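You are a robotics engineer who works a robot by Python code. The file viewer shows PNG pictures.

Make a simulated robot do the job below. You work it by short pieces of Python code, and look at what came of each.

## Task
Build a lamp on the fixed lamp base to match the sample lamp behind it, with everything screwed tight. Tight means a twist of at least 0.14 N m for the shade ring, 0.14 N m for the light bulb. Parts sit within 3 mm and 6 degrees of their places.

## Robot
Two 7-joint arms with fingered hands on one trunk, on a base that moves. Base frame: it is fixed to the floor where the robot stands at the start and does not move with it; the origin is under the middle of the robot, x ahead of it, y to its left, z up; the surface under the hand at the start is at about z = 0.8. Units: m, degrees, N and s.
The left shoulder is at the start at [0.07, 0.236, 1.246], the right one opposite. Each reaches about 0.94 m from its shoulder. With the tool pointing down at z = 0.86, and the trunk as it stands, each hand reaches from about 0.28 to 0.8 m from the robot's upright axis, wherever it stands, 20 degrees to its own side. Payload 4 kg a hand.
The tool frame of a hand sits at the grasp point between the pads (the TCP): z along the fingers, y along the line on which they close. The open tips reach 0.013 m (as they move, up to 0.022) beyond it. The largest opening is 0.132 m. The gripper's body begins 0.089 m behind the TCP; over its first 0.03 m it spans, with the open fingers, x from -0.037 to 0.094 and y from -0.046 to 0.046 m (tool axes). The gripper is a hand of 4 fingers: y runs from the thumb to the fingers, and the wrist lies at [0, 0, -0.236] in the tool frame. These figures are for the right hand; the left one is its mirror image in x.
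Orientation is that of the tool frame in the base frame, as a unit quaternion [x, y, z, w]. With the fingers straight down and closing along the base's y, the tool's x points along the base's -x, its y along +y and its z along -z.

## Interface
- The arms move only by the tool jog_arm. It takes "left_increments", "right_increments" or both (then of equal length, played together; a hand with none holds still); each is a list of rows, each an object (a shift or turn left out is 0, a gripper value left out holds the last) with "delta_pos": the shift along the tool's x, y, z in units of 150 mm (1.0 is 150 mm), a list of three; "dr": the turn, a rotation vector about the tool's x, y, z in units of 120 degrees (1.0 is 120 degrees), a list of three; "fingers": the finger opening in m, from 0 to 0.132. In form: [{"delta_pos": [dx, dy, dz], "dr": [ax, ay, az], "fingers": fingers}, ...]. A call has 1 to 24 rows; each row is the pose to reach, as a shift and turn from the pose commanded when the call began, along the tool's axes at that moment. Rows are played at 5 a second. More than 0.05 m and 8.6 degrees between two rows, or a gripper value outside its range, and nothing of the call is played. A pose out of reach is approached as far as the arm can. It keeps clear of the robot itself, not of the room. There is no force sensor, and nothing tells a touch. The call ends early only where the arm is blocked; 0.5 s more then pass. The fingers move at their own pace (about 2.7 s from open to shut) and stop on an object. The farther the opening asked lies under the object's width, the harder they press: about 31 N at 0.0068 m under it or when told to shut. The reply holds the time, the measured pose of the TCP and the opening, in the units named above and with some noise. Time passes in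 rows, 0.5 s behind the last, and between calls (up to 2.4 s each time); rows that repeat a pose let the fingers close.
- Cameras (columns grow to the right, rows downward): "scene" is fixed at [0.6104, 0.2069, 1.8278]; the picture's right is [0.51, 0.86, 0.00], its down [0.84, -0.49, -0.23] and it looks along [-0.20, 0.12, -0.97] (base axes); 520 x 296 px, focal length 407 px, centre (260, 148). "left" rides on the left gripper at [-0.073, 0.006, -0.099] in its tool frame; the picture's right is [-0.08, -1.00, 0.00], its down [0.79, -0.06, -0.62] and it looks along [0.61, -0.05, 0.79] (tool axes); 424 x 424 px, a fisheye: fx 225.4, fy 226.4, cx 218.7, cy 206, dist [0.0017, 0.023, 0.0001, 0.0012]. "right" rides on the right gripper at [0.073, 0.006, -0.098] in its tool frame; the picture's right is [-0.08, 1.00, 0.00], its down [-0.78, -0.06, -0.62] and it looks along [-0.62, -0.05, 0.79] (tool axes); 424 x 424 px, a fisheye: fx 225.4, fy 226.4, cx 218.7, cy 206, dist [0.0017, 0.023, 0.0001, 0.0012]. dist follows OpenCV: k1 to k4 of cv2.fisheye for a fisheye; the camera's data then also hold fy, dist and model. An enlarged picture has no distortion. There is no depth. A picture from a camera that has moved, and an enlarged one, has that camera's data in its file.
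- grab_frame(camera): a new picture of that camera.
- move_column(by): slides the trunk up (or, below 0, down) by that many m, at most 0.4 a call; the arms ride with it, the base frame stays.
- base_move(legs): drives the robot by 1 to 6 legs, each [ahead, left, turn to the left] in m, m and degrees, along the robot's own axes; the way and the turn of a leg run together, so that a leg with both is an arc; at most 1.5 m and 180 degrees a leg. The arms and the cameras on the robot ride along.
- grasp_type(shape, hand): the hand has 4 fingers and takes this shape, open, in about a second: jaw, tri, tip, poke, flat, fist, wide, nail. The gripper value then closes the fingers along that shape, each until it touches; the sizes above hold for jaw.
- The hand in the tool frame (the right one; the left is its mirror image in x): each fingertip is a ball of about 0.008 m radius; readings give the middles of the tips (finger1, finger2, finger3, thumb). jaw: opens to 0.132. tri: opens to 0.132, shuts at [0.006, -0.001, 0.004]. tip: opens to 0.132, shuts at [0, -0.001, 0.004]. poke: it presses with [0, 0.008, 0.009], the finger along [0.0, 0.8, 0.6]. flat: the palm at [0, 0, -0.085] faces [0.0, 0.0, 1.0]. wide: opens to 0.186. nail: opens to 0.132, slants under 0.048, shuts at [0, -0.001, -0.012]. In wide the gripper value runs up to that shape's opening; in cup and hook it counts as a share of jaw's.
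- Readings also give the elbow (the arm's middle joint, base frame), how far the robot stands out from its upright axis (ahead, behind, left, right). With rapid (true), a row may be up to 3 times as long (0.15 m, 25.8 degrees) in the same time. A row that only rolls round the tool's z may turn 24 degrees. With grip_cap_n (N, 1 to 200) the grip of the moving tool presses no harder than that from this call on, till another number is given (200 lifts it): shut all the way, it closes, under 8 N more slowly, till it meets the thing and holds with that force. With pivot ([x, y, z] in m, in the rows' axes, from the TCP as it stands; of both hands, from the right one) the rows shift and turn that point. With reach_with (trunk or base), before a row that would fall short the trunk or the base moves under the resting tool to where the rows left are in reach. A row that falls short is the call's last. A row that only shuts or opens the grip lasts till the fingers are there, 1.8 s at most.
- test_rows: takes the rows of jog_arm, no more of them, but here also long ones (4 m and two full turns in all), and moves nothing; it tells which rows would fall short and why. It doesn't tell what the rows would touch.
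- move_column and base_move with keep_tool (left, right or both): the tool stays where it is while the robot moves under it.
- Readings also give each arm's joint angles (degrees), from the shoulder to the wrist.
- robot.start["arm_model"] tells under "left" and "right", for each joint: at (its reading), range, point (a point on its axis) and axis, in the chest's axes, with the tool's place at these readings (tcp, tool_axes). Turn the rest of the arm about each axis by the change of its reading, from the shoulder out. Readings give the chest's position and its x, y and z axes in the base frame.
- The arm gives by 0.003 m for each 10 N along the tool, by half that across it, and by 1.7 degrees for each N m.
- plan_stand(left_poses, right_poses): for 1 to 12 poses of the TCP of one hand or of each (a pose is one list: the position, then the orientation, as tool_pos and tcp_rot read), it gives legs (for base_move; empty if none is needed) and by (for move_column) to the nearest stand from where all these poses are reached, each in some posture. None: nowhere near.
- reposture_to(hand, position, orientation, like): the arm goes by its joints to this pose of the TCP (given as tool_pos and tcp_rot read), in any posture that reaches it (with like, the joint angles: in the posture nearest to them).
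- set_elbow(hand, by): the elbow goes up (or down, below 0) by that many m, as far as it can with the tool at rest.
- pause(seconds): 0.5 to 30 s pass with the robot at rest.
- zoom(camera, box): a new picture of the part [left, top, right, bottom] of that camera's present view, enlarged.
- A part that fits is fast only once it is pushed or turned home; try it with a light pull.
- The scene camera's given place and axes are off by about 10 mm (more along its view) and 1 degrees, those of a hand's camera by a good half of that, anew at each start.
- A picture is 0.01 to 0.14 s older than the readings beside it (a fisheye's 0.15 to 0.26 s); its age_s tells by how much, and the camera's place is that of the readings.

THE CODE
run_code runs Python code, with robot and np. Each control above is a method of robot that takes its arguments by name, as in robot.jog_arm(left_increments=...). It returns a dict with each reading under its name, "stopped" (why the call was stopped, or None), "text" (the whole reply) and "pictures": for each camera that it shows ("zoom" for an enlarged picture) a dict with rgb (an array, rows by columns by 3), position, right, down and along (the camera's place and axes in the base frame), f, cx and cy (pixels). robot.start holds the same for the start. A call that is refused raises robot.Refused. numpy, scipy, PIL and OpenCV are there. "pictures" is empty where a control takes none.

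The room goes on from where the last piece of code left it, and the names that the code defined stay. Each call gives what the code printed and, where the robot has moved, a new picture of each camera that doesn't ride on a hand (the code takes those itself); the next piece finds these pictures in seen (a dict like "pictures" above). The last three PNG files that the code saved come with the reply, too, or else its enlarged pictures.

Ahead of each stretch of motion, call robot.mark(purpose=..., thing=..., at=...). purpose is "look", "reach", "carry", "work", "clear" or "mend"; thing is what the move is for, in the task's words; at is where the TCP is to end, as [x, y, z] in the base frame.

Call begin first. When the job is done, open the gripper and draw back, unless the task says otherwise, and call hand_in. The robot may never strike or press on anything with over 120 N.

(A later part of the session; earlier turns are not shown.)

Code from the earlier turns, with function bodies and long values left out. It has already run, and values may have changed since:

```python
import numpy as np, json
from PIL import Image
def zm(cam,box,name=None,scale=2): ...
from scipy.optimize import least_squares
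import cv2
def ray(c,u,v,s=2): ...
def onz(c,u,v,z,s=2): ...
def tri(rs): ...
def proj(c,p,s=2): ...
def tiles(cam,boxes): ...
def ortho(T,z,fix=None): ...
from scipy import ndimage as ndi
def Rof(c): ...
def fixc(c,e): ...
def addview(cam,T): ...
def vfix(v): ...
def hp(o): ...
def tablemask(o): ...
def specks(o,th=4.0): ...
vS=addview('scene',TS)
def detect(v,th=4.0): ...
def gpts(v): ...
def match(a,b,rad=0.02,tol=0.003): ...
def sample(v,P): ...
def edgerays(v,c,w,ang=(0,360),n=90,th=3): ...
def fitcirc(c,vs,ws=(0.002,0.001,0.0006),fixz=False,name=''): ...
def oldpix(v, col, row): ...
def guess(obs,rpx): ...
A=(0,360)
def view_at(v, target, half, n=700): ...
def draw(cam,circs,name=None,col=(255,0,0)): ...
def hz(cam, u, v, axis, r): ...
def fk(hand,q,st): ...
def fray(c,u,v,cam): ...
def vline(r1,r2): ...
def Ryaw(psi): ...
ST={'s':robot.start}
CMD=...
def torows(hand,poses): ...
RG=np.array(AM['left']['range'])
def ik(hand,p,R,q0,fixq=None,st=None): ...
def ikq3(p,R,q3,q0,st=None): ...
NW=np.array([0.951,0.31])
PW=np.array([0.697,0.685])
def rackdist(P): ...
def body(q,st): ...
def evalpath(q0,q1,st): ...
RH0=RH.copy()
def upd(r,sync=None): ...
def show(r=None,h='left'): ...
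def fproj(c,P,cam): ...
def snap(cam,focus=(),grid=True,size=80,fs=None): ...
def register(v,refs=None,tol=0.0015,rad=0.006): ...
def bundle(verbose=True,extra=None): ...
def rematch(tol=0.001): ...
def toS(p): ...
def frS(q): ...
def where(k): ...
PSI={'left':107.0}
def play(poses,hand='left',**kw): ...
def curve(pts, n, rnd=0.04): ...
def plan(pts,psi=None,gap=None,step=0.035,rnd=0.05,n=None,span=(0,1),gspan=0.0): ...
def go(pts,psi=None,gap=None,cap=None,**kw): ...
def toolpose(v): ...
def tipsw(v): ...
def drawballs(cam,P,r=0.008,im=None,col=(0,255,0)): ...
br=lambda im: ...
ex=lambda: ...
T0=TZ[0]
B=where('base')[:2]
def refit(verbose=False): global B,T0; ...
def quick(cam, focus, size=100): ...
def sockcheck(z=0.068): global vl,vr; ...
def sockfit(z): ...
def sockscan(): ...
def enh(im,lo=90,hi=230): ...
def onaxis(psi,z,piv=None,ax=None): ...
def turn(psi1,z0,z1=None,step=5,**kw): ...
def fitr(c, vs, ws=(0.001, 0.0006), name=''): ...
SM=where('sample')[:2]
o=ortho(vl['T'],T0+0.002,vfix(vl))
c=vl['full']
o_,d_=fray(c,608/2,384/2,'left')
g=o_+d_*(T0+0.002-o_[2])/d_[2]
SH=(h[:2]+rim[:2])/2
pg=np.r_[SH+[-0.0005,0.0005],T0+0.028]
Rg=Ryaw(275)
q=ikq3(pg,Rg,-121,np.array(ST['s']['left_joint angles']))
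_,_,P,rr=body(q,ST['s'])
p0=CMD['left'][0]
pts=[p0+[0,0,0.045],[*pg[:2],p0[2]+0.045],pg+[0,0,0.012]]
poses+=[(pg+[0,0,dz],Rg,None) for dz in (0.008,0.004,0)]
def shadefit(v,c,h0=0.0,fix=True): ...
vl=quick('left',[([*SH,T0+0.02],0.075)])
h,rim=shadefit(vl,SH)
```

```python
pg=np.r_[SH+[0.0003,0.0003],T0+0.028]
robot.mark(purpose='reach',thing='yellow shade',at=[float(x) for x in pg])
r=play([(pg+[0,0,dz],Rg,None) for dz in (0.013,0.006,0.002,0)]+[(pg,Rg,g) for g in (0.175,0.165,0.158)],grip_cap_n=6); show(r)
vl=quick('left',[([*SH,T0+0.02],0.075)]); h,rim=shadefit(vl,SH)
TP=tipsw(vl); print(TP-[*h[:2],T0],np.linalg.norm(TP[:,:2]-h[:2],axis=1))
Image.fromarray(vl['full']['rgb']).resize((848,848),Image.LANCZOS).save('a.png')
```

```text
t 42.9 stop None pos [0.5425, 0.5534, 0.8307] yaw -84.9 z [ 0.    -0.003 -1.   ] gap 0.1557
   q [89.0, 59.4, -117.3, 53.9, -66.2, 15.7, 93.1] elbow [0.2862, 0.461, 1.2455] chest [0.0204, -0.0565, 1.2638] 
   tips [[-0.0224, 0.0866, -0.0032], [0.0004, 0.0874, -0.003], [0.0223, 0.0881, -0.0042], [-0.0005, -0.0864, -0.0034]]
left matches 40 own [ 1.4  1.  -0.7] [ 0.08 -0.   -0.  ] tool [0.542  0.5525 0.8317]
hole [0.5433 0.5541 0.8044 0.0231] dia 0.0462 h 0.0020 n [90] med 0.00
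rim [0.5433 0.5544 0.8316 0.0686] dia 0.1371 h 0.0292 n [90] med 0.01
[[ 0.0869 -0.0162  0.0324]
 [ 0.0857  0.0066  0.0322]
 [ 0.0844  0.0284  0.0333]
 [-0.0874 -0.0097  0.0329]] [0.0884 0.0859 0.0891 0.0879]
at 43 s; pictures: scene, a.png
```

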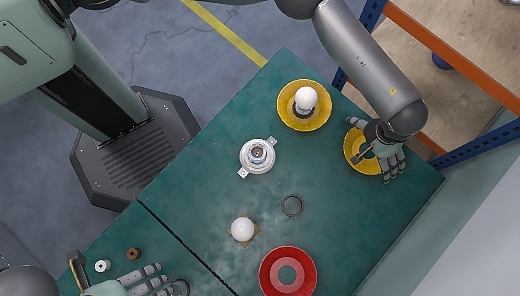

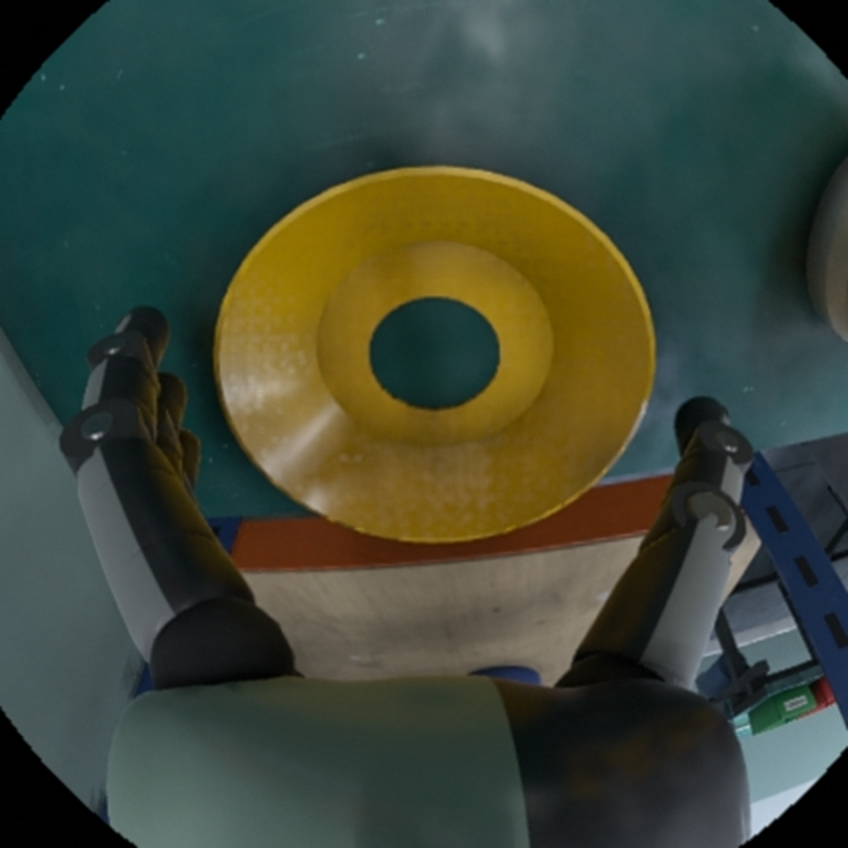

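```python
pg=pg+[0.0008,0.0012,-0.0015]
r=play([(pg,Rg,None),(pg,Rg,0.146),(pg,Rg,0.122)],grip_cap_n=6); show(r)
vl=quick('left',[([*SH,T0+0.02],0.075)]); h,rim=shadefit(vl,SH)
TP=tipsw(vl); print(TP-[*h[:2],T0],np.linalg.norm(TP[:,:2]-h[:2],axis=1))
Image.fromarray(vl['full']['rgb']).resize((848,848),Image.LANCZOS).save('a.png')
Image.fromarray(draw(view_at(vl,[*h[:2],T0+0.02],0.1,n=900),[h,rim,[*h[:3],0.042]])).save('b.png')
```

```text
t 44.8 stop None pos [0.544, 0.555, 0.8293] yaw -84.9 z [ 0.003 -0.003 -1.   ] gap 0.1297
   q [88.7, 58.9, -117.4, 52.9, -66.0, 16.2, 92.7] elbow [0.2879, 0.4596, 1.2433] chest [0.0206, -0.0566, 1.2638] 
   tips [[-0.0231, 0.0714, 0.0052], [0.0, 0.0741, 0.0047], [0.0229, 0.071, 0.0061], [0.0, -0.0778, 0.002]]
left matches 48 own [ 1.1  1.1 -0.6] [ 0.04 -0.04  0.01] tool [0.5437 0.5543 0.8308]
hole [0.5439 0.5541 0.8044 0.0231] dia 0.0462 h 0.0020 n [90] med 0.00
rim [0.5439 0.5545 0.8316 0.0686] dia 0.1372 h 0.0292 n [87] med 0.01
[[ 0.0729 -0.0165  0.0232]
 [ 0.0736  0.0068  0.0237]
 [ 0.0685  0.0293  0.0222]
 [-0.0777 -0.0067  0.0264]] [0.0748 0.0739 0.0745 0.078 ]
at 45 s; pictures: scene, a.png, b.png
```

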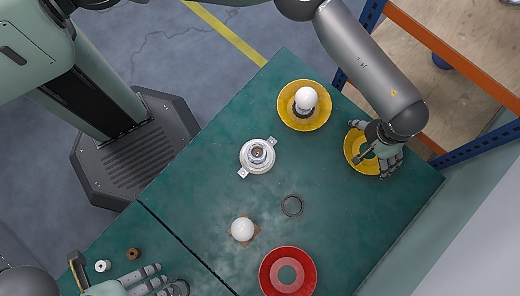

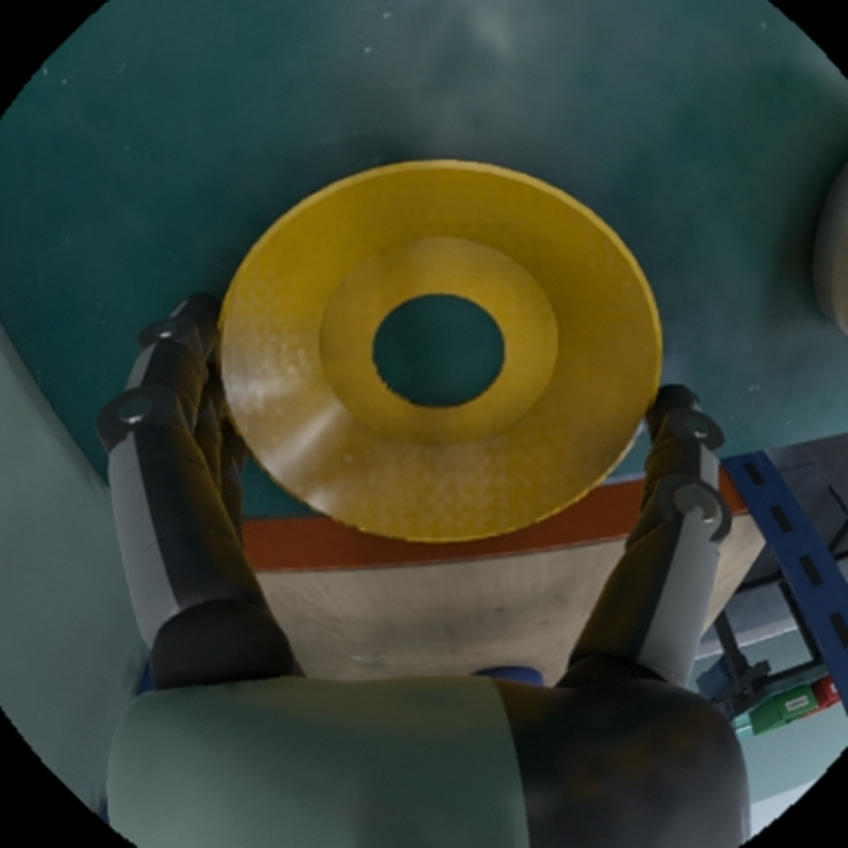

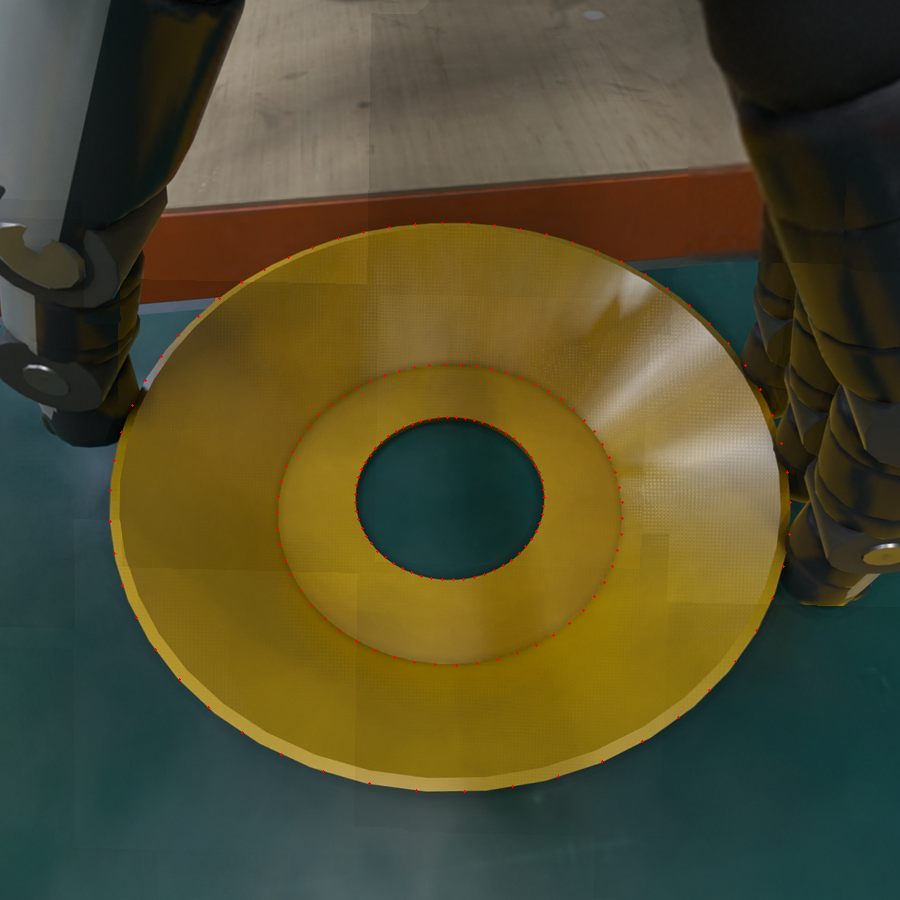

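```python
pt,Rt=toolpose(vl); hole_t=Rt.T@(np.r_[h[:2],T0]-pt); print('hole in tool',hole_t)
Rb=Ryaw(255); pb=np.r_[B-[0.0008,0.0008],pg[2]+0.075]-Rb@np.r_[hole_t[:2],0]
robot.mark(purpose='carry',thing='yellow shade',at=[float(pb[0]),float(pb[1]),float(pg[2]+0.03)])
pts=[pg+[0,0,0.07],[0.525,0.36,pg[2]+0.10],pb+[0,0,0.02],pb]
poses,_=plan(pts,psi=255,step=0.03,span=(0.2,0.9))
P=np.array([p for p,_,_ in poses]); print(len(poses),'nearest to the sample',np.linalg.norm(P[:,:2]-SM,axis=1).min(),robot.test_rows(left_increments=torows('left',poses[:24]))['text'])
r=play(poses+[poses[-1]]); PSI['left']=255; show(r)
vl=quick('left',[([*B,T0+0.075],0.035),([*B,T0+0.09],0.075)]); vr=quick('right',[([*B,T0+0.075],0.04),([*B,T0+0.09],0.08)])
Image.fromarray(vl['full']['rgb']).resize((848,848),Image.LANCZOS).save('a.png')
Image.fromarray(view_at(vr,[*B,T0+0.08],0.1)['rgb']).save('b.png')
```

```text
hole in tool [-0.0002  0.0002  0.0284]
19 nearest to the sample 0.16458138325321126 every row is in reach
left fingertips at the last pose, as now bent (base frame): [[0.477, 0.258, 0.898], [0.486, 0.28, 0.899], [0.489, 0.303, 0.898], [0.339, 0.319, 0.902]]
t 50.0 stop None pos [0.4139, 0.2987, 0.9045] yaw -105.0 z [ 0.001 -0.002 -1.   ] gap 0.1226
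   q [107.4, 71.0, -119.1, 124.8, -76.4, -2.8, 127.1] elbow [0.2246, 0.4956, 1.2859] chest [0.0192, -0.0581, 1.2616] 
   tips [[-0.023, 0.0688, 0.0063], [0.0001, 0.0693, 0.0059], [0.0226, 0.0689, 0.0062], [0.0002, -0.0703, 0.0043]]
left matches 365 own [ 0.9  2.4 -0.3] [-0.02 -0.04  0.1 ] tool [0.4127 0.2998 0.9061]
right matches 486 own [ 1.   0.3 -0.4] [ 0.03 -0.06 -0.03] tool [ 0.5757 -0.0514  1.0984]
at 50 s; pictures: scene, a.png, b.png
```

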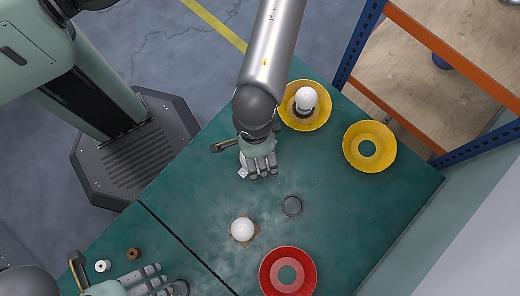

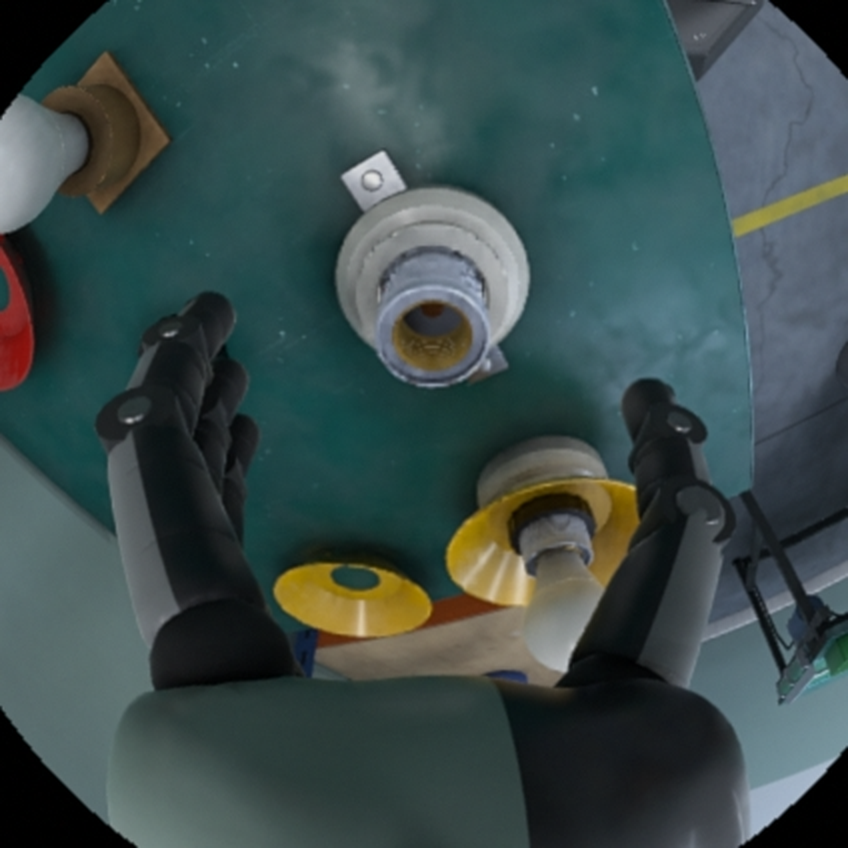

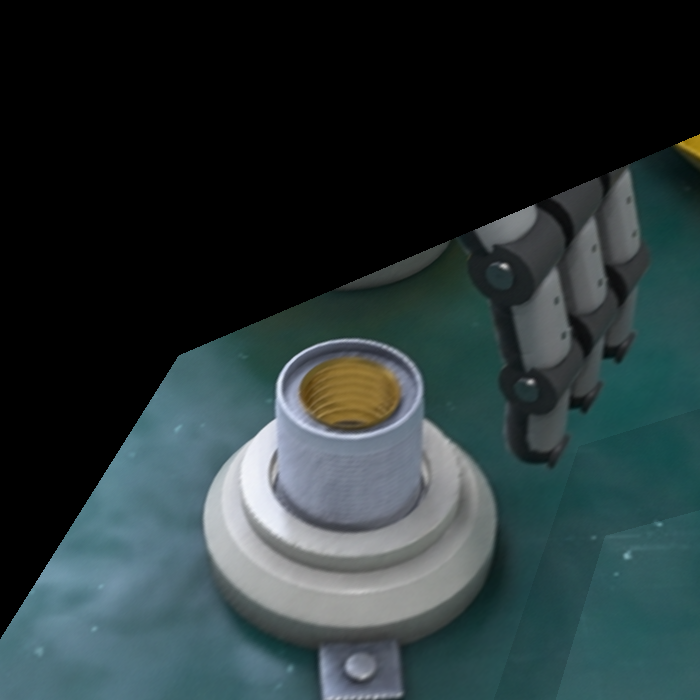

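```python
vs=dict(vS); vs['T']=[zm('scene',[318,114,424,176])]
o_,d_=ray(vfix(vS)(robot.start['pictures']['scene']),367.5,148.5,1); g=o_+d_*(T0+0.002-o_[2])/d_[2]
h,rim=shadefit(vs,g[:2]); print('moved by',h[:2]-SH)
Image.fromarray(draw(view_at(vs,[*h[:2],T0+0.02],0.1),[h,rim])).save('a.png')
TP=tipsw(vl)
uv=fproj(vr['full'],TP,'right'); print(uv)
vr['T']+=[zm('right',list(np.r_[u-[22,30],u+[22,14]].clip(0,424))) for u in uv[[0,3]] if u[1]>0 and u[0]<424]
vl['T']+=[zm('left',[40,135,140,235]),zm('left',[290,175,390,275]),zm('left',[40,210,160,330]),zm('left',[270,230,390,350])]
# the fingers laid flat in their own planes (tool y to the right, tool z down)
def plane_view(v,x,ys,zs,n=8000):
    p,R=toolpose(vl); Y,Zz=np.meshgrid(np.arange(*ys,1/n),np.arange(*zs,1/n)); P=p+np.stack([np.full_like(Y,x),Y,Zz],-1)@R.T
    out=np.zeros(Y.shape+(3,),np.uint8); best=np.zeros(Y.shape)
    for t in v['T']:
        cc=vfix(v)(t); uv=proj(cc,P,1); hh,w=t['rgb'].shape[:2]
        m=np.minimum(np.minimum(uv[...,0],w-uv[...,0]),np.minimum(uv[...,1],hh-uv[...,1]))
        sc=np.where((m>1)&((P-cc['position'])@cc['along']>0),t['f']*np.minimum(m,20),0)
        im=cv2.remap(t['rgb'],(uv[...,0]-.5).astype(np.float32),(uv[...,1]-.5).astype(np.float32),cv2.INTER_CUBIC)
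        k=sc>best; out[k]=im[k]; best[k]=sc[k]
    return br(out)
a=plane_view(vl,0,(-0.1,-0.03),(-0.08,0.025)); b=plane_view(vl,-0.023,(0.03,0.1),(-0.08,0.025))
Image.fromarray(np.hstack([a,b])).save('b.png')
```

```text
hole [0.5377 0.5547 0.8044 0.0231] dia 0.0463 h 0.0020 n [90] med 0.01
rim [0.5377 0.5548 0.8316 0.0685] dia 0.1370 h 0.0292 n [90] med 0.09
moved by [-0.0055  0.0004]
[[421.5839  55.1513]
 [430.4939  62.1034]
 [438.36    68.069 ]
 [457.2704 -17.5466]]
at 50 s; pictures: a.png, b.png
```

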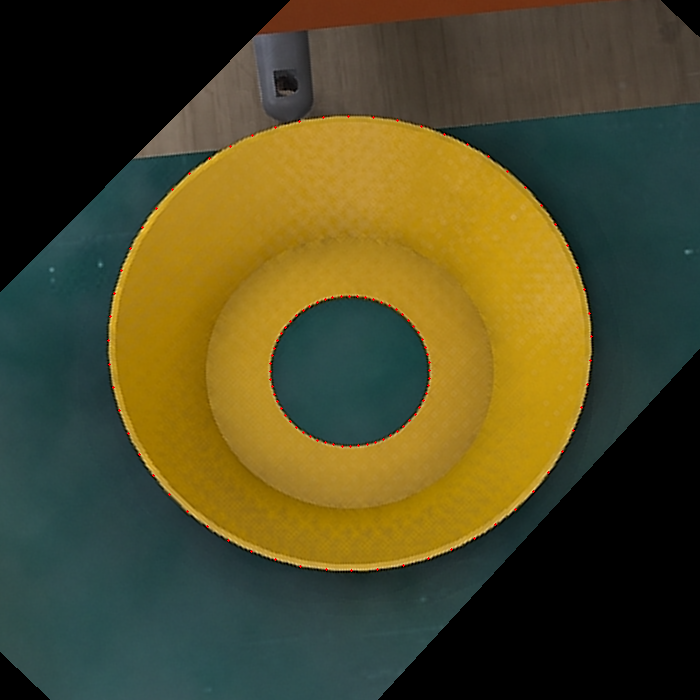

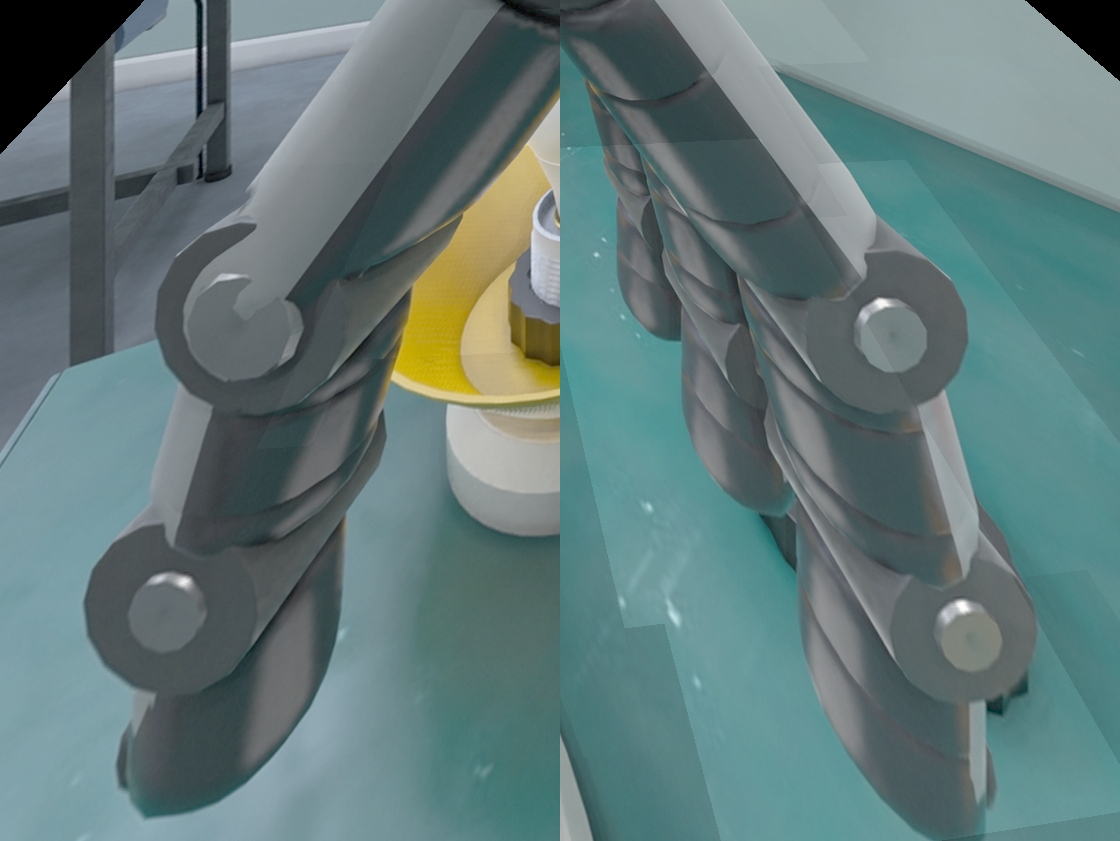

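```python
SH=(h[:2]+rim[:2])/2
Rg=Ryaw(275); pg=np.r_[SH+[0.0005,0.0008],T0+0.0205]
robot.mark(purpose='mend',thing='yellow shade',at=[float(x) for x in pg])
p0=CMD['left'][0]
pts=[[0.555,0.36,p0[2]+0.01],[*pg[:2],T0+0.09],pg+[0,0,0.012]]
poses,_=plan(pts,psi=275,gap=0.172,step=0.033,rnd=0.06,span=(0.0,0.7))
poses+=[(pg+[0,0,dz],Rg,None) for dz in (0.005,0.001,0)]
P=np.array([p for p,_,_ in poses]); th=np.array([p+R@[0,-0.105,0] for p,R,_ in poses])
print(len(poses),'thumb to sample axis',np.round(np.linalg.norm(th[:,:2]-SM,axis=1),3),np.round(P[:,2]-T0,3))
r=play(poses); PSI['left']=275; show(r)
vl=quick('left',[([*SH,T0+0.02],0.075)]); h,rim=shadefit(vl,SH)
TP=tipsw(vl); print(TP-[*h[:2],T0],np.linalg.norm(TP[:,:2]-h[:2],axis=1))
Image.fromarray(vl['full']['rgb']).resize((848,848),Image.LANCZOS).save('a.png')
```

```text
20 thumb to sample axis [0.143 0.136 0.128 0.12  0.115 0.113 0.109 0.098 0.083 0.073 0.072 0.081 0.094 0.105 0.106 0.106 0.106 0.106 0.106 0.106] [0.102 0.103 0.104 0.105 0.107 0.109 0.109 0.107 0.104 0.101 0.097 0.093 0.085 0.07  0.053 0.041 0.032 0.025 0.021 0.02 ]
t 54.4 stop None pos [0.5378, 0.5553, 0.8226] yaw -84.9 z [ 0.    -0.003 -1.   ] gap 0.1712
   q [90.6, 59.3, -122.6, 55.3, -62.8, 17.8, 95.3] elbow [0.2847, 0.4623, 1.2492] chest [0.0205, -0.0574, 1.2645] 
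   tips [[-0.0233, 0.0942, -0.0079], [-0.0001, 0.0937, -0.0073], [0.0232, 0.0933, -0.008], [-0.0002, -0.0953, -0.0107]]
left matches 22 own [ 0.6  1.7 -1.6] [-0.04 -0.13 -0.03] tool [0.5377 0.555  0.8242]
hole [0.538  0.5541 0.8044 0.023 ] dia 0.0460 h 0.0020 n [90] med 0.00
rim [0.5379 0.5544 0.8316 0.0682] dia 0.1365 h 0.0292 n [90] med 0.02
[[ 0.0956 -0.014   0.0297]
 [ 0.0931  0.0091  0.0291]
 [ 0.0906  0.0323  0.0298]
 [-0.0952 -0.0078  0.0325]] [0.0967 0.0935 0.0962 0.0955]
at 54 s; pictures: scene, a.png
```

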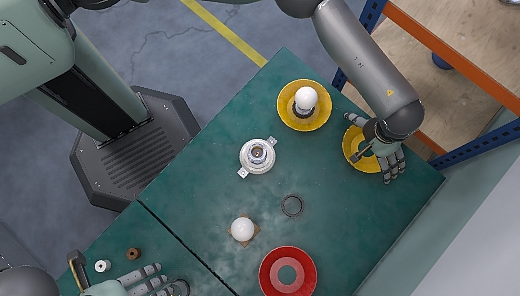

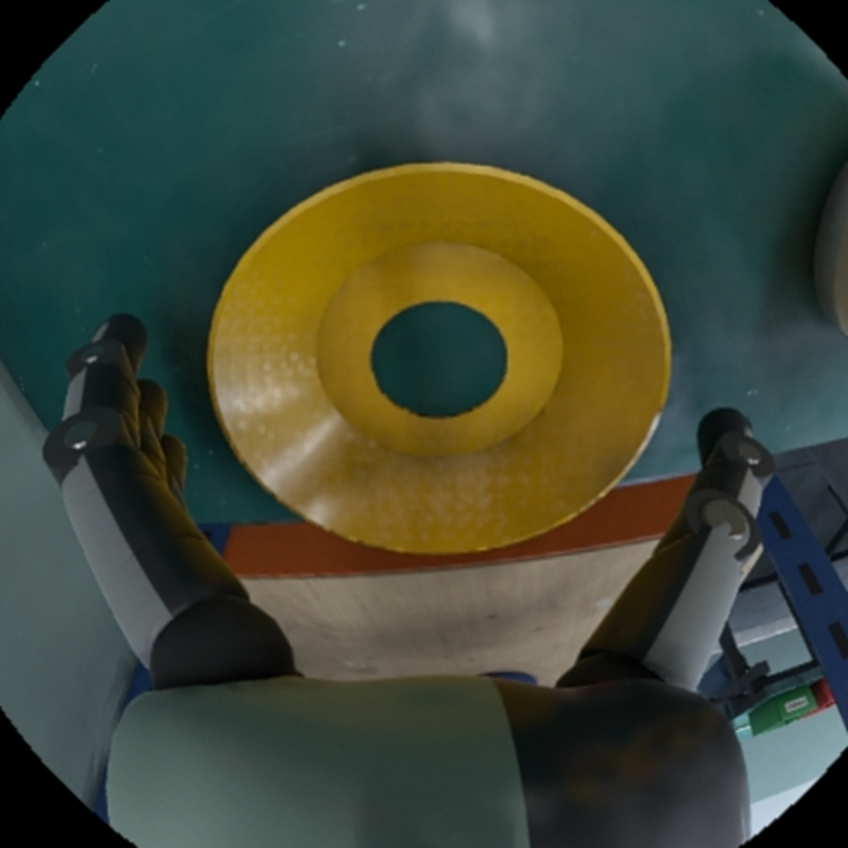

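```python
robot.mark(purpose='reach',thing='yellow shade',at=[float(x) for x in pg])
r=play([(pg,Rg,0.15),(pg,Rg,0.118)],grip_cap_n=7.5); show(r)
r=upd(robot.pause(seconds=0.8)); show(r)
vl=quick('left',[([*SH,T0+0.02],0.075)]); h,rim=shadefit(vl,SH)
TP=tipsw(vl); print(TP-[*h[:2],T0],np.linalg.norm(TP[:,:2]-h[:2],axis=1))
Image.fromarray(vl['full']['rgb']).resize((848,848),Image.LANCZOS).save('a.png')
c=view_at(vl,[*h[:2],T0+0.02],0.1,n=900); c['rgb']=br(c['rgb'])
Image.fromarray(drawballs(c,TP,im=draw(c,[h,rim,[*h[:3],0.042]]))).save('b.png')
```

```text
t 56.9 stop None pos [0.5378, 0.5546, 0.8237] yaw -84.9 z [ 0.    -0.003 -1.   ] gap 0.1336
   q [90.7, 59.3, -122.6, 55.3, -62.9, 17.9, 95.3] elbow [0.2838, 0.459, 1.2482] chest [0.0201, -0.0577, 1.2646] 
   tips [[-0.0229, 0.072, 0.0067], [-0.0003, 0.0741, 0.0041], [0.0233, 0.0732, 0.0056], [-0.0001, -0.0765, 0.0026]]
t 57.7 stop None pos [0.5378, 0.5546, 0.8237] yaw -84.9 z [-0.003 -0.003 -1.   ] gap 0.1298
   q [90.6, 59.1, -122.7, 55.1, -63.0, 18.0, 95.2] elbow [0.2882, 0.4621, 1.2473] chest [0.0202, -0.0577, 1.2645] 
   tips [[-0.0229, 0.0702, 0.0061], [-0.0003, 0.0741, 0.0041], [0.0231, 0.0721, 0.0049], [-0.0001, -0.0765, 0.0026]]
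left matches 48 own [ 0.3  1.3 -1.6] [-0.03 -0.02  0.08] tool [0.537  0.5548 0.825 ]
hole [0.538  0.5546 0.8044 0.0231] dia 0.0462 h 0.0020 n [90] med 0.00
rim [0.538  0.555  0.8316 0.0685] dia 0.1370 h 0.0292 n [86] med 0.01
[[ 0.0709 -0.0165  0.0163]
 [ 0.0729  0.0063  0.0182]
 [ 0.0688  0.0295  0.0174]
 [-0.0772 -0.0067  0.0204]] [0.0728 0.0731 0.0749 0.0775]
at 58 s; pictures: scene, a.png, b.png
```

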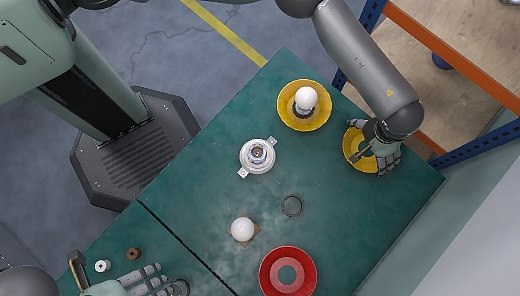

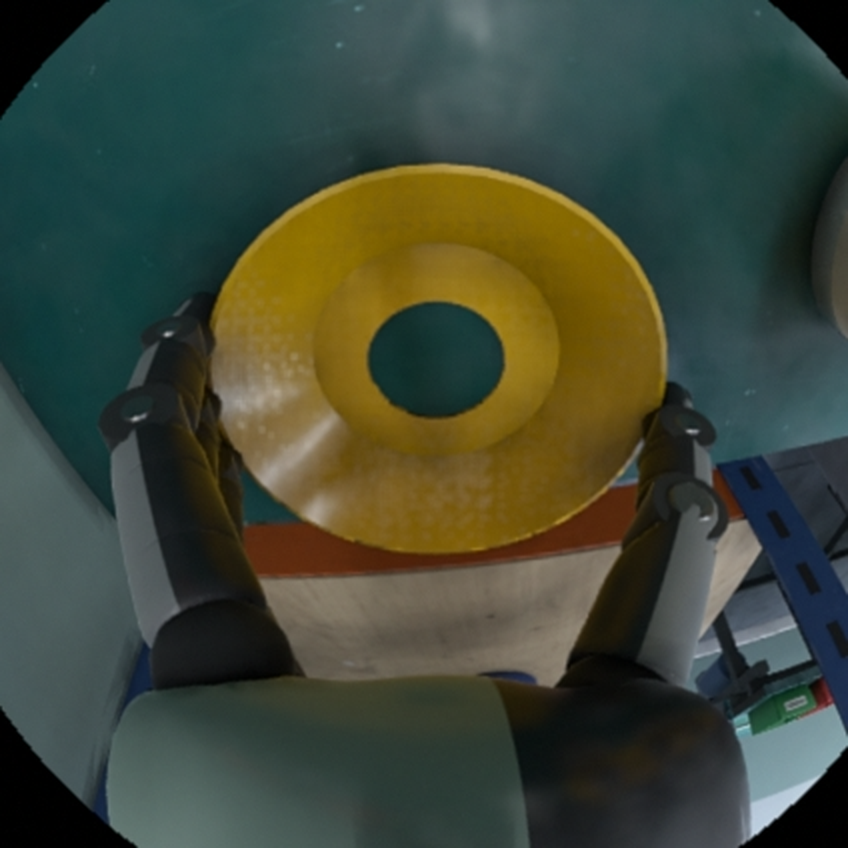

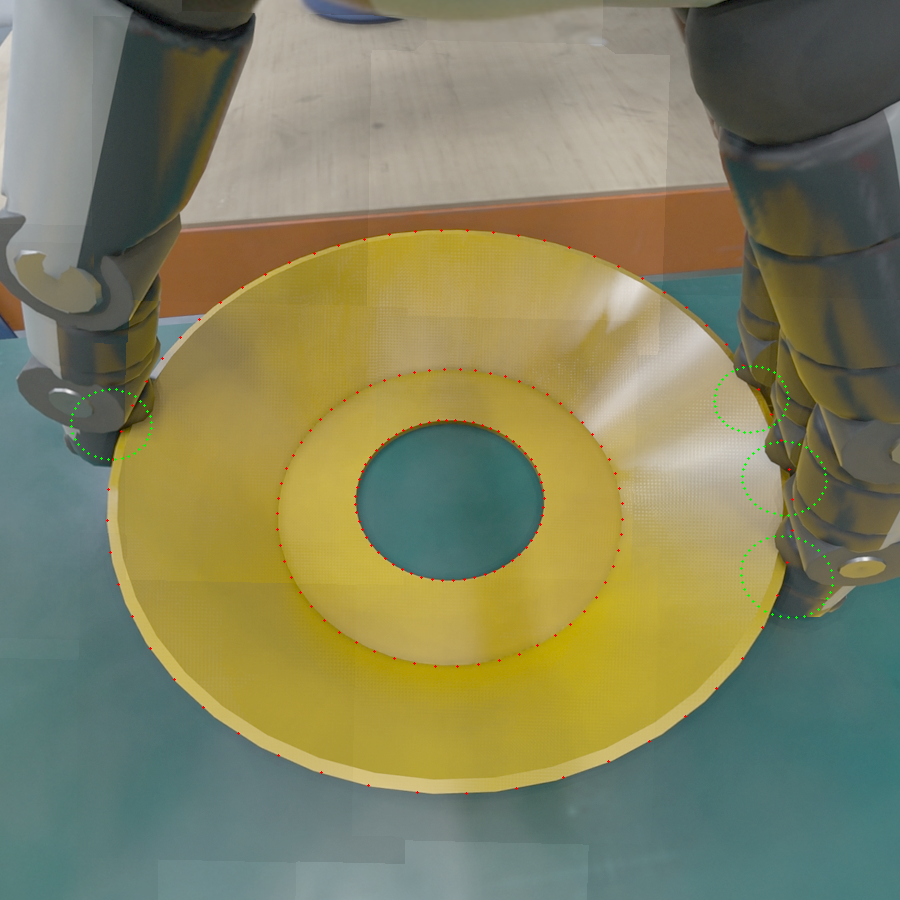

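```python
pt,Rt=toolpose(vl); hole_t=Rt.T@(np.r_[h[:2],T0]-pt); print('hole in tool',hole_t)
Rb=Ryaw(255); pb=np.r_[B-[-0.0005,0.0010],pg[2]+0.075]-Rb@np.r_[hole_t[:2],0]
robot.mark(purpose='carry',thing='yellow shade',at=[float(pb[0]),float(pb[1]),float(pg[2]+0.03)])
r=play([(pg+[0,0,dz],Rg,None) for dz in (0.002,0.007,0.014,0.02)]); show(r)
full0=vl['full']['rgb']
g=robot.grab_frame(camera='left')['pictures']['left']['rgb']
Image.fromarray(np.hstack([full0,g])).resize((1400,700),Image.LANCZOS).save('a.png')
```

```text
hole in tool [-0.0002  0.001   0.0227]
t 58.9 stop None pos [0.5391, 0.556, 0.841] yaw -84.9 z [ 0.    -0.003 -1.   ] gap 0.1274
   q [93.2, 60.2, -122.3, 56.3, -65.6, 17.2, 94.5] elbow [0.2811, 0.4638, 1.2575] chest [0.0206, -0.0574, 1.2645] 
   tips [[-0.0228, 0.0657, 0.0073], [0.0001, 0.0676, 0.0071], [0.0229, 0.067, 0.0066], [0.0003, -0.0667, 0.0067]]
at 59 s; pictures: scene, a.png
```

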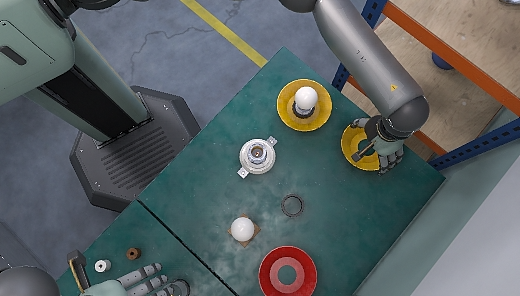

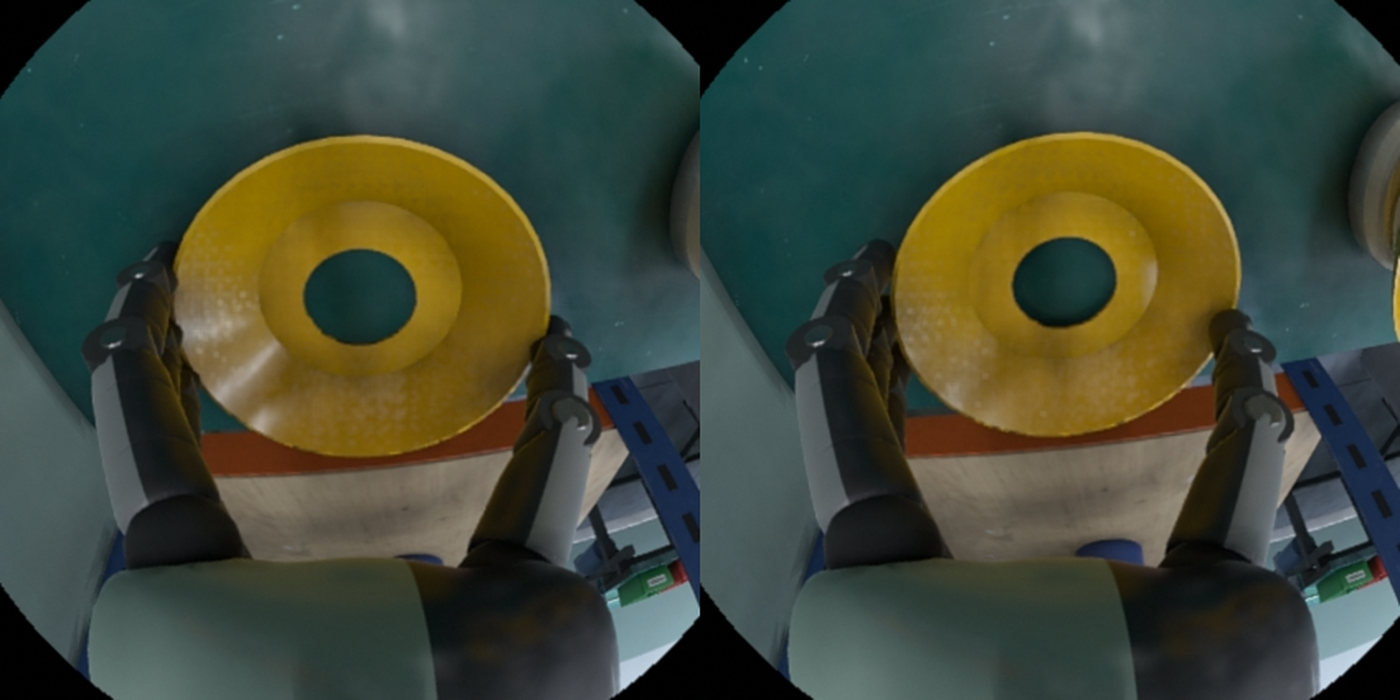

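```python
vl=quick('left',[([*SH,T0+0.02],0.075)])
def circ3(c,n,r,m=120):
    n=np.array(n,float); n/=np.linalg.norm(n); u=np.cross([0,1,0],n); u/=np.linalg.norm(u); w=np.cross(n,u); a=np.linspace(0,2*np.pi,m,endpoint=False)
    U=np.outer(np.cos(a),u)+np.outer(np.sin(a),w); return np.array(c)+r*U,U
def fitbody(vs,circles,x0,ws=(0.004,0.002,0.001,0.0006),th=3):
    # x = origin (3), tilt (nx, ny); circles = [(height, radius)]
    x=np.array(x0,float); nn=lambda x:np.r_[x[3:5],1]/np.linalg.norm(np.r_[x[3:5],1])
    for w in ws:
        E=[]
        for v in vs:
            o=vfix(v)(v['T'][0])['position']
            for hh,rr in circles:
                P0,U=circ3(x[:3]+nn(x)*hh,nn(x),rr); s=np.arange(-w-0.0005,w+0.0005,0.0001); P=P0[:,None]+U[:,None]*s[None,:,None]
                I=sample(v,P); G=np.linalg.norm(ndi.gaussian_filter1d(I,2.5,axis=1,order=1),axis=2)*5; D=[]
                for i in range(len(P)):
                    if np.isnan(G[i]).any(): continue
                    j=G[i,5:-5].argmax()+5
                    if G[i,j]>th and G[i,j]>=G[i,j-1] and G[i,j]>=G[i,j+1]: D.append(P[i,j]-o)
                if D: E.append((o,np.array(D),hh,rr))
        def res(x):
            n=nn(x); r=[]
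            for o,d,hh,rr in E:
                c=x[:3]+n*hh; p=o+d*(((c-o)@n)/(d@n))[:,None]; r.append(np.linalg.norm(p-c,axis=1)-rr)
            return np.concatenate(r)
        s=least_squares(res,x,loss='cauchy',f_scale=max(w/5,0.0002),x_scale=[.001]*3+[.02]*2); x=s.x
    print('origin',x[:3],'h %.4f'%(x[2]-T0),'tilt deg',np.round(np.degrees(np.arctan(x[3:5])),2),'n',[len(e[1]) for e in E],'med %.2f'%(1000*np.median(abs(s.fun))))
    return x,nn(x)
def drawbody(cam,x,n,circles,im=None):
    im=cam['rgb'].copy() if im is None else im
    for hh,rr in circles:
        for u,v in proj(cam,circ3(x[:3]+n*hh,n,rr,72)[0],1): cv2.circle(im,(int(u),int(v)),1,(255,0,0),-1)
    return im
SHC=[(0.002,0.0231),(0.0292,0.0686)]
x,n=fitbody([vl],SHC,[SH[0]-0.002,SH[1],T0+0.005,-0.1,0],ws=(0.008,0.006,0.004,0.002,0.001,0.0006))
TP=tipsw(vl); print(TP-[*SH,T0])
c=view_at(vl,[*SH,T0+0.02],0.1,n=900); c['rgb']=br(c['rgb'])
Image.fromarray(drawballs(c,TP,im=drawbody(c,x,n,SHC))).save('b.png')
```

```text
left matches 62 own [ 2.  -2.2 -1.6] [ 0.06 -0.15  0.06] tool [0.5381 0.5546 0.8428]
origin [0.5368 0.5546 0.8073] h 0.0049 tilt deg [-6.69 -0.66] n [119, 116] med 0.11
[[ 0.0678 -0.0172  0.0329]
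 [ 0.0677  0.0058  0.0331]
 [ 0.0651  0.0285  0.0335]
 [-0.0661 -0.0057  0.0338]]
at 59 s; pictures: b.png
```

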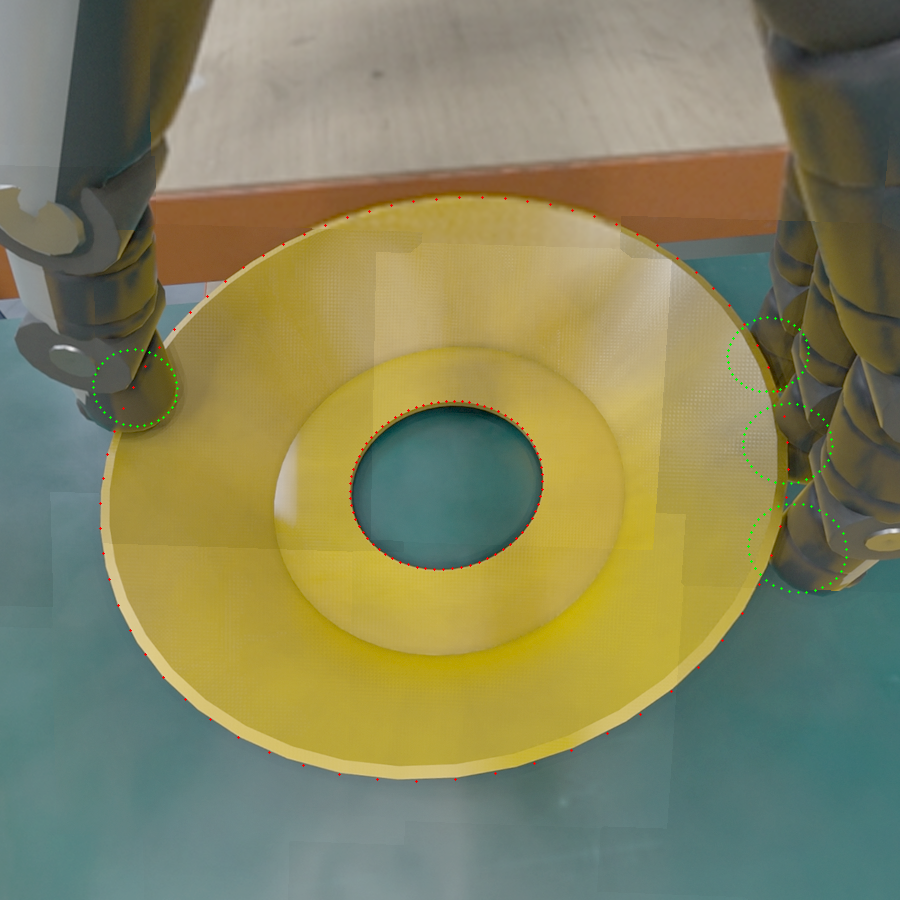

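```python
def Rtilt(phi,tau):
    # thumb outside the wall at heading phi, tool leaning outward by tau
    a=np.radians(phi); t=np.radians(tau); rh=np.array([np.cos(a),np.sin(a),0]); up=np.array([0,0,1.])
    y=-np.cos(t)*rh+np.sin(t)*up; z=-(np.sin(t)*rh+np.cos(t)*up); return np.stack([np.cross(y,z),y,z],1),rh
def handpts(p,R):
    L=[([0,-0.012,0.004],0.009),([0,-0.03,-0.012],0.011),([0,-0.048,-0.045],0.013)]
    for x_ in (-0.023,0.023): L+=[([x_,0.012,0.005],0.008),([x_,0.033,-0.006],0.009),([x_,0.05,-0.04],0.011)]
    for z_ in (-0.1,-0.13,-0.17,-0.2,-0.236): L.append(([0,0,z_],0.05))
    L+=[([-0.08,0.006,-0.105],0.022),([-0.06,0.006,-0.14],0.02)]
    return np.array([p+R@np.array(a) for a,b in L]),np.array([b for a,b in L])
BU=where('bulb')[:2]; RI=where('ring')[:2]
def obst(P,r):
    d=[]
    d.append((np.linalg.norm(P-[*SM,T0+0.1075],axis=1)-r-0.028).min())
    rr=np.linalg.norm(P[:,:2]-SM,axis=1); d.append((np.hypot(np.maximum(rr-0.069,0),np.maximum(P[:,2]-T0-0.06,0))-r).min())
    d.append((np.linalg.norm(P-[*BU,T0+0.076],axis=1)-r-0.028).min())
    d.append((-(P[:,:2]-PW)@NW-r).min())
    return np.round(d,3)
s2=ST['s']; qn=np.array(s2['left_joint angles']); RH=RH0+[0.015,-0.06,0]
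RG2=RG.copy(); 
def ikbest(p,R,s2,seed):
    out=[]
    for q3 in (-142,-130,-115,-100,-85,-70):
        q=ikq3(p,R,q3,seed,s2); q[6]=(q[6]+180)%360-180
        pp,RR,_=fk('left',q,s2)
        if np.linalg.norm(pp-p)<0.001: out.append((np.minimum(q-RG[:,0],RG[:,1]-q)[:6].min(),q))
    return max(out,key=lambda o:o[0]) if out else (None,None)
for nm,cen,h0,tau,phis in (('pick',SH,0.019,32,range(230,361,15)),('place',B,0.049,42,range(150,420,20)),('above',B,0.10,42,range(150,420,20))):
    for phi in phis:
        R,rh=Rtilt(phi,tau); p=np.r_[cen,T0+h0]+rh*0.06-R[:,2]*0.005
        seed=qn.copy(); seed[6]=((phi+90-275+95)+180)%360-180
        mg,q=ikbest(p,R,s2,seed)
        if q is None: print(nm,phi,'no'); continue
        _,_,P,rr=body(q,s2)
        print(nm,phi,'margin %.0f'%mg,np.round(q),'rack %.3f'%(rackdist(P)-rr).min(),'right %.3f'%(np.linalg.norm(P[:,None]-RH[None],axis=2)-rr[:,None]-0.06).min(),'smp bulb, smp rim, bulb, wall',obst(*handpts(p,R)))
```

```text
pick 230 margin 33 [  72.   80. -100.  104.  -51.  -40.  157.] rack 0.073 right 0.337 smp bulb, smp rim, bulb, wall [0.01  0.004 0.194 0.203]
pick 245 margin 20 [  86.   69. -115.   98.  -64.  -37. -176.] rack 0.063 right 0.280 smp bulb, smp rim, bulb, wall [0.041 0.02  0.191 0.189]
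pick 260 margin 16 [  95.   55. -130.   89.  -68.  -26. -153.] rack 0.091 right 0.236 smp bulb, smp rim, bulb, wall [0.072 0.044 0.168 0.152]
pick 275 margin 11 [  93.   46. -130.   76.  -73.  -15. -142.] rack 0.097 right 0.218 smp bulb, smp rim, bulb, wall [0.102 0.071 0.161 0.117]
pick 290 margin 7 [  89.   37. -130.   57.  -77.   -3. -137.] rack 0.097 right 0.221 smp bulb, smp rim, bulb, wall [0.13  0.089 0.172 0.086]
pick 305 margin 5 [  79.   21. -142.   20.  -79.   23. -141.] rack 0.097 right 0.189 smp bulb, smp rim, bulb, wall [0.142 0.1   0.198 0.06 ]
pick 320 no
pick 335 no
pick 350 no
place 150 margin 15 [  0. 109. -70. 129.  20.  -3.  65.] rack 0.144 right 0.317 smp bulb, smp rim, bulb, wall [0.042 0.033 0.191 0.39 ]
place 170 margin 5 [ -7. 103. -70. 139.  33. -27.  68.] rack 0.142 right 0.315 smp bulb, smp rim, bulb, wall [0.086 0.054 0.18  0.406]
place 190 margin -1 [  60.   84. -142.  145.   60.  -52.   53.] rack 0.128 right 0.297 smp bulb, smp rim, bulb, wall [0.111 0.072 0.166 0.418]
place 210 margin -1 [ 21.  75. -70. 145. -36. -89. 143.] rack 0.119 right 0.254 smp bulb, smp rim, bulb, wall [0.13  0.088 0.15  0.416]
place 230 margin -18 [  89.   12. -142.  137. -102.  -37.  -75.] rack 0.308 right 0.142 smp bulb, smp rim, bulb, wall [0.146 0.104 0.127 0.403]
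place 250 margin -2 [  99.    7. -142.  126.  -86.  -17.  -79.] rack 0.309 right 0.101 smp bulb, smp rim, bulb, wall [0.16  0.119 0.079 0.382]
place 270 margin 4 [ 102.    7. -142.  113.  -80.   -0.  -80.] rack 0.310 right 0.041 smp bulb, smp rim, bulb, wall [0.172 0.13  0.036 0.33 ]
place 290 margin 3 [ 101.    9. -142.   98.  -81.   14.  -81.] rack 0.311 right -0.026 smp bulb, smp rim, bulb, wall [0.177 0.135 0.019 0.281]
place 310 margin 1 [  98.   11. -142.   82.  -83.   26.  -82.] rack 0.310 right -0.042 smp bulb, smp rim, bulb, wall [0.167 0.126 0.003 0.243]
place 330 margin -4 [  94.   14. -142.   65.  -88.   36.  -84.] rack 0.309 right 0.016 smp bulb, smp rim, bulb, wall [0.154 0.113 0.004 0.19 ]
place 350 margin -13 [  87.   15. -142.   45.  -97.   46.  -90.] rack 0.297 right 0.088 smp bulb, smp rim, bulb, wall [0.139 0.098 0.034 0.142]
place 370 no
place 390 no
place 410 margin 5 [  94.   45. -142.   60.  -71.   64.  -35.] rack 0.135 right 0.302 smp bulb, smp rim, bulb, wall [0.024 0.048 0.133 0.15 ]
above 150 margin 9 [  80.  120. -115.  135.  -22.   -1.   62.] rack 0.148 right 0.292 smp bulb, smp rim, bulb, wall [0.06  0.05  0.197 0.39 ]
above 170 margin -2 [ -5. 114. -70. 146.  32. -26.  72.] rack 0.146 right 0.291 smp bulb, smp rim, bulb, wall [0.095 0.071 0.187 0.406]
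above 190 margin -9 [  71.   98. -142.  153.   42.  -55.   57.] rack 0.191 right 0.276 smp bulb, smp rim, bulb, wall [0.112 0.085 0.173 0.418]
above 210 margin -9 [  47.   82. -100.  153.   -2.  -90.  117.] rack 0.112 right 0.229 smp bulb, smp rim, bulb, wall [0.129 0.103 0.157 0.416]
above 230 margin -13 [ 101.    9. -142.  146.  -97.  -30.  -74.] rack 0.308 right 0.157 smp bulb, smp rim, bulb, wall [0.145 0.119 0.139 0.403]
above 250 margin 2 [ 109.    5. -142.  134.  -82.  -10.  -79.] rack 0.309 right 0.117 smp bulb, smp rim, bulb, wall [0.16  0.134 0.109 0.382]
above 270 margin 5 [ 111.    7. -142.  119.  -79.    6.  -80.] rack 0.310 right 0.047 smp bulb, smp rim, bulb, wall [0.171 0.146 0.077 0.33 ]
above 290 margin 3 [ 109.   10. -142.  104.  -81.   18.  -81.] rack 0.311 right -0.023 smp bulb, smp rim, bulb, wall [0.176 0.15  0.062 0.281]
above 310 margin -1 [ 105.   12. -142.   88.  -85.   29.  -82.] rack 0.310 right -0.047 smp bulb, smp rim, bulb, wall [0.167 0.141 0.029 0.243]
above 330 margin -7 [ 100.   15. -142.   72.  -91.   38.  -84.] rack 0.308 right 0.010 smp bulb, smp rim, bulb, wall [0.154 0.128 0.03  0.19 ]
above 350 margin -15 [  95.   18. -142.   54.  -99.   46.  -87.] rack 0.296 right 0.090 smp bulb, smp rim, bulb, wall [0.138 0.112 0.063 0.142]
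above 370 margin -32 [  84.   19. -130.   25. -116.   41.  -98.] rack 0.247 right 0.162 smp bulb, smp rim, bulb, wall [0.122 0.095 0.099 0.118]
above 390 no
above 410 margin 5 [ 101.   47. -142.   64.  -79.   63.  -38.] rack 0.124 right 0.288 smp bulb, smp rim, bulb, wall [0.054 0.066 0.14  0.15 ]
at 59 s; pictures: none, as the robot has not moved
```

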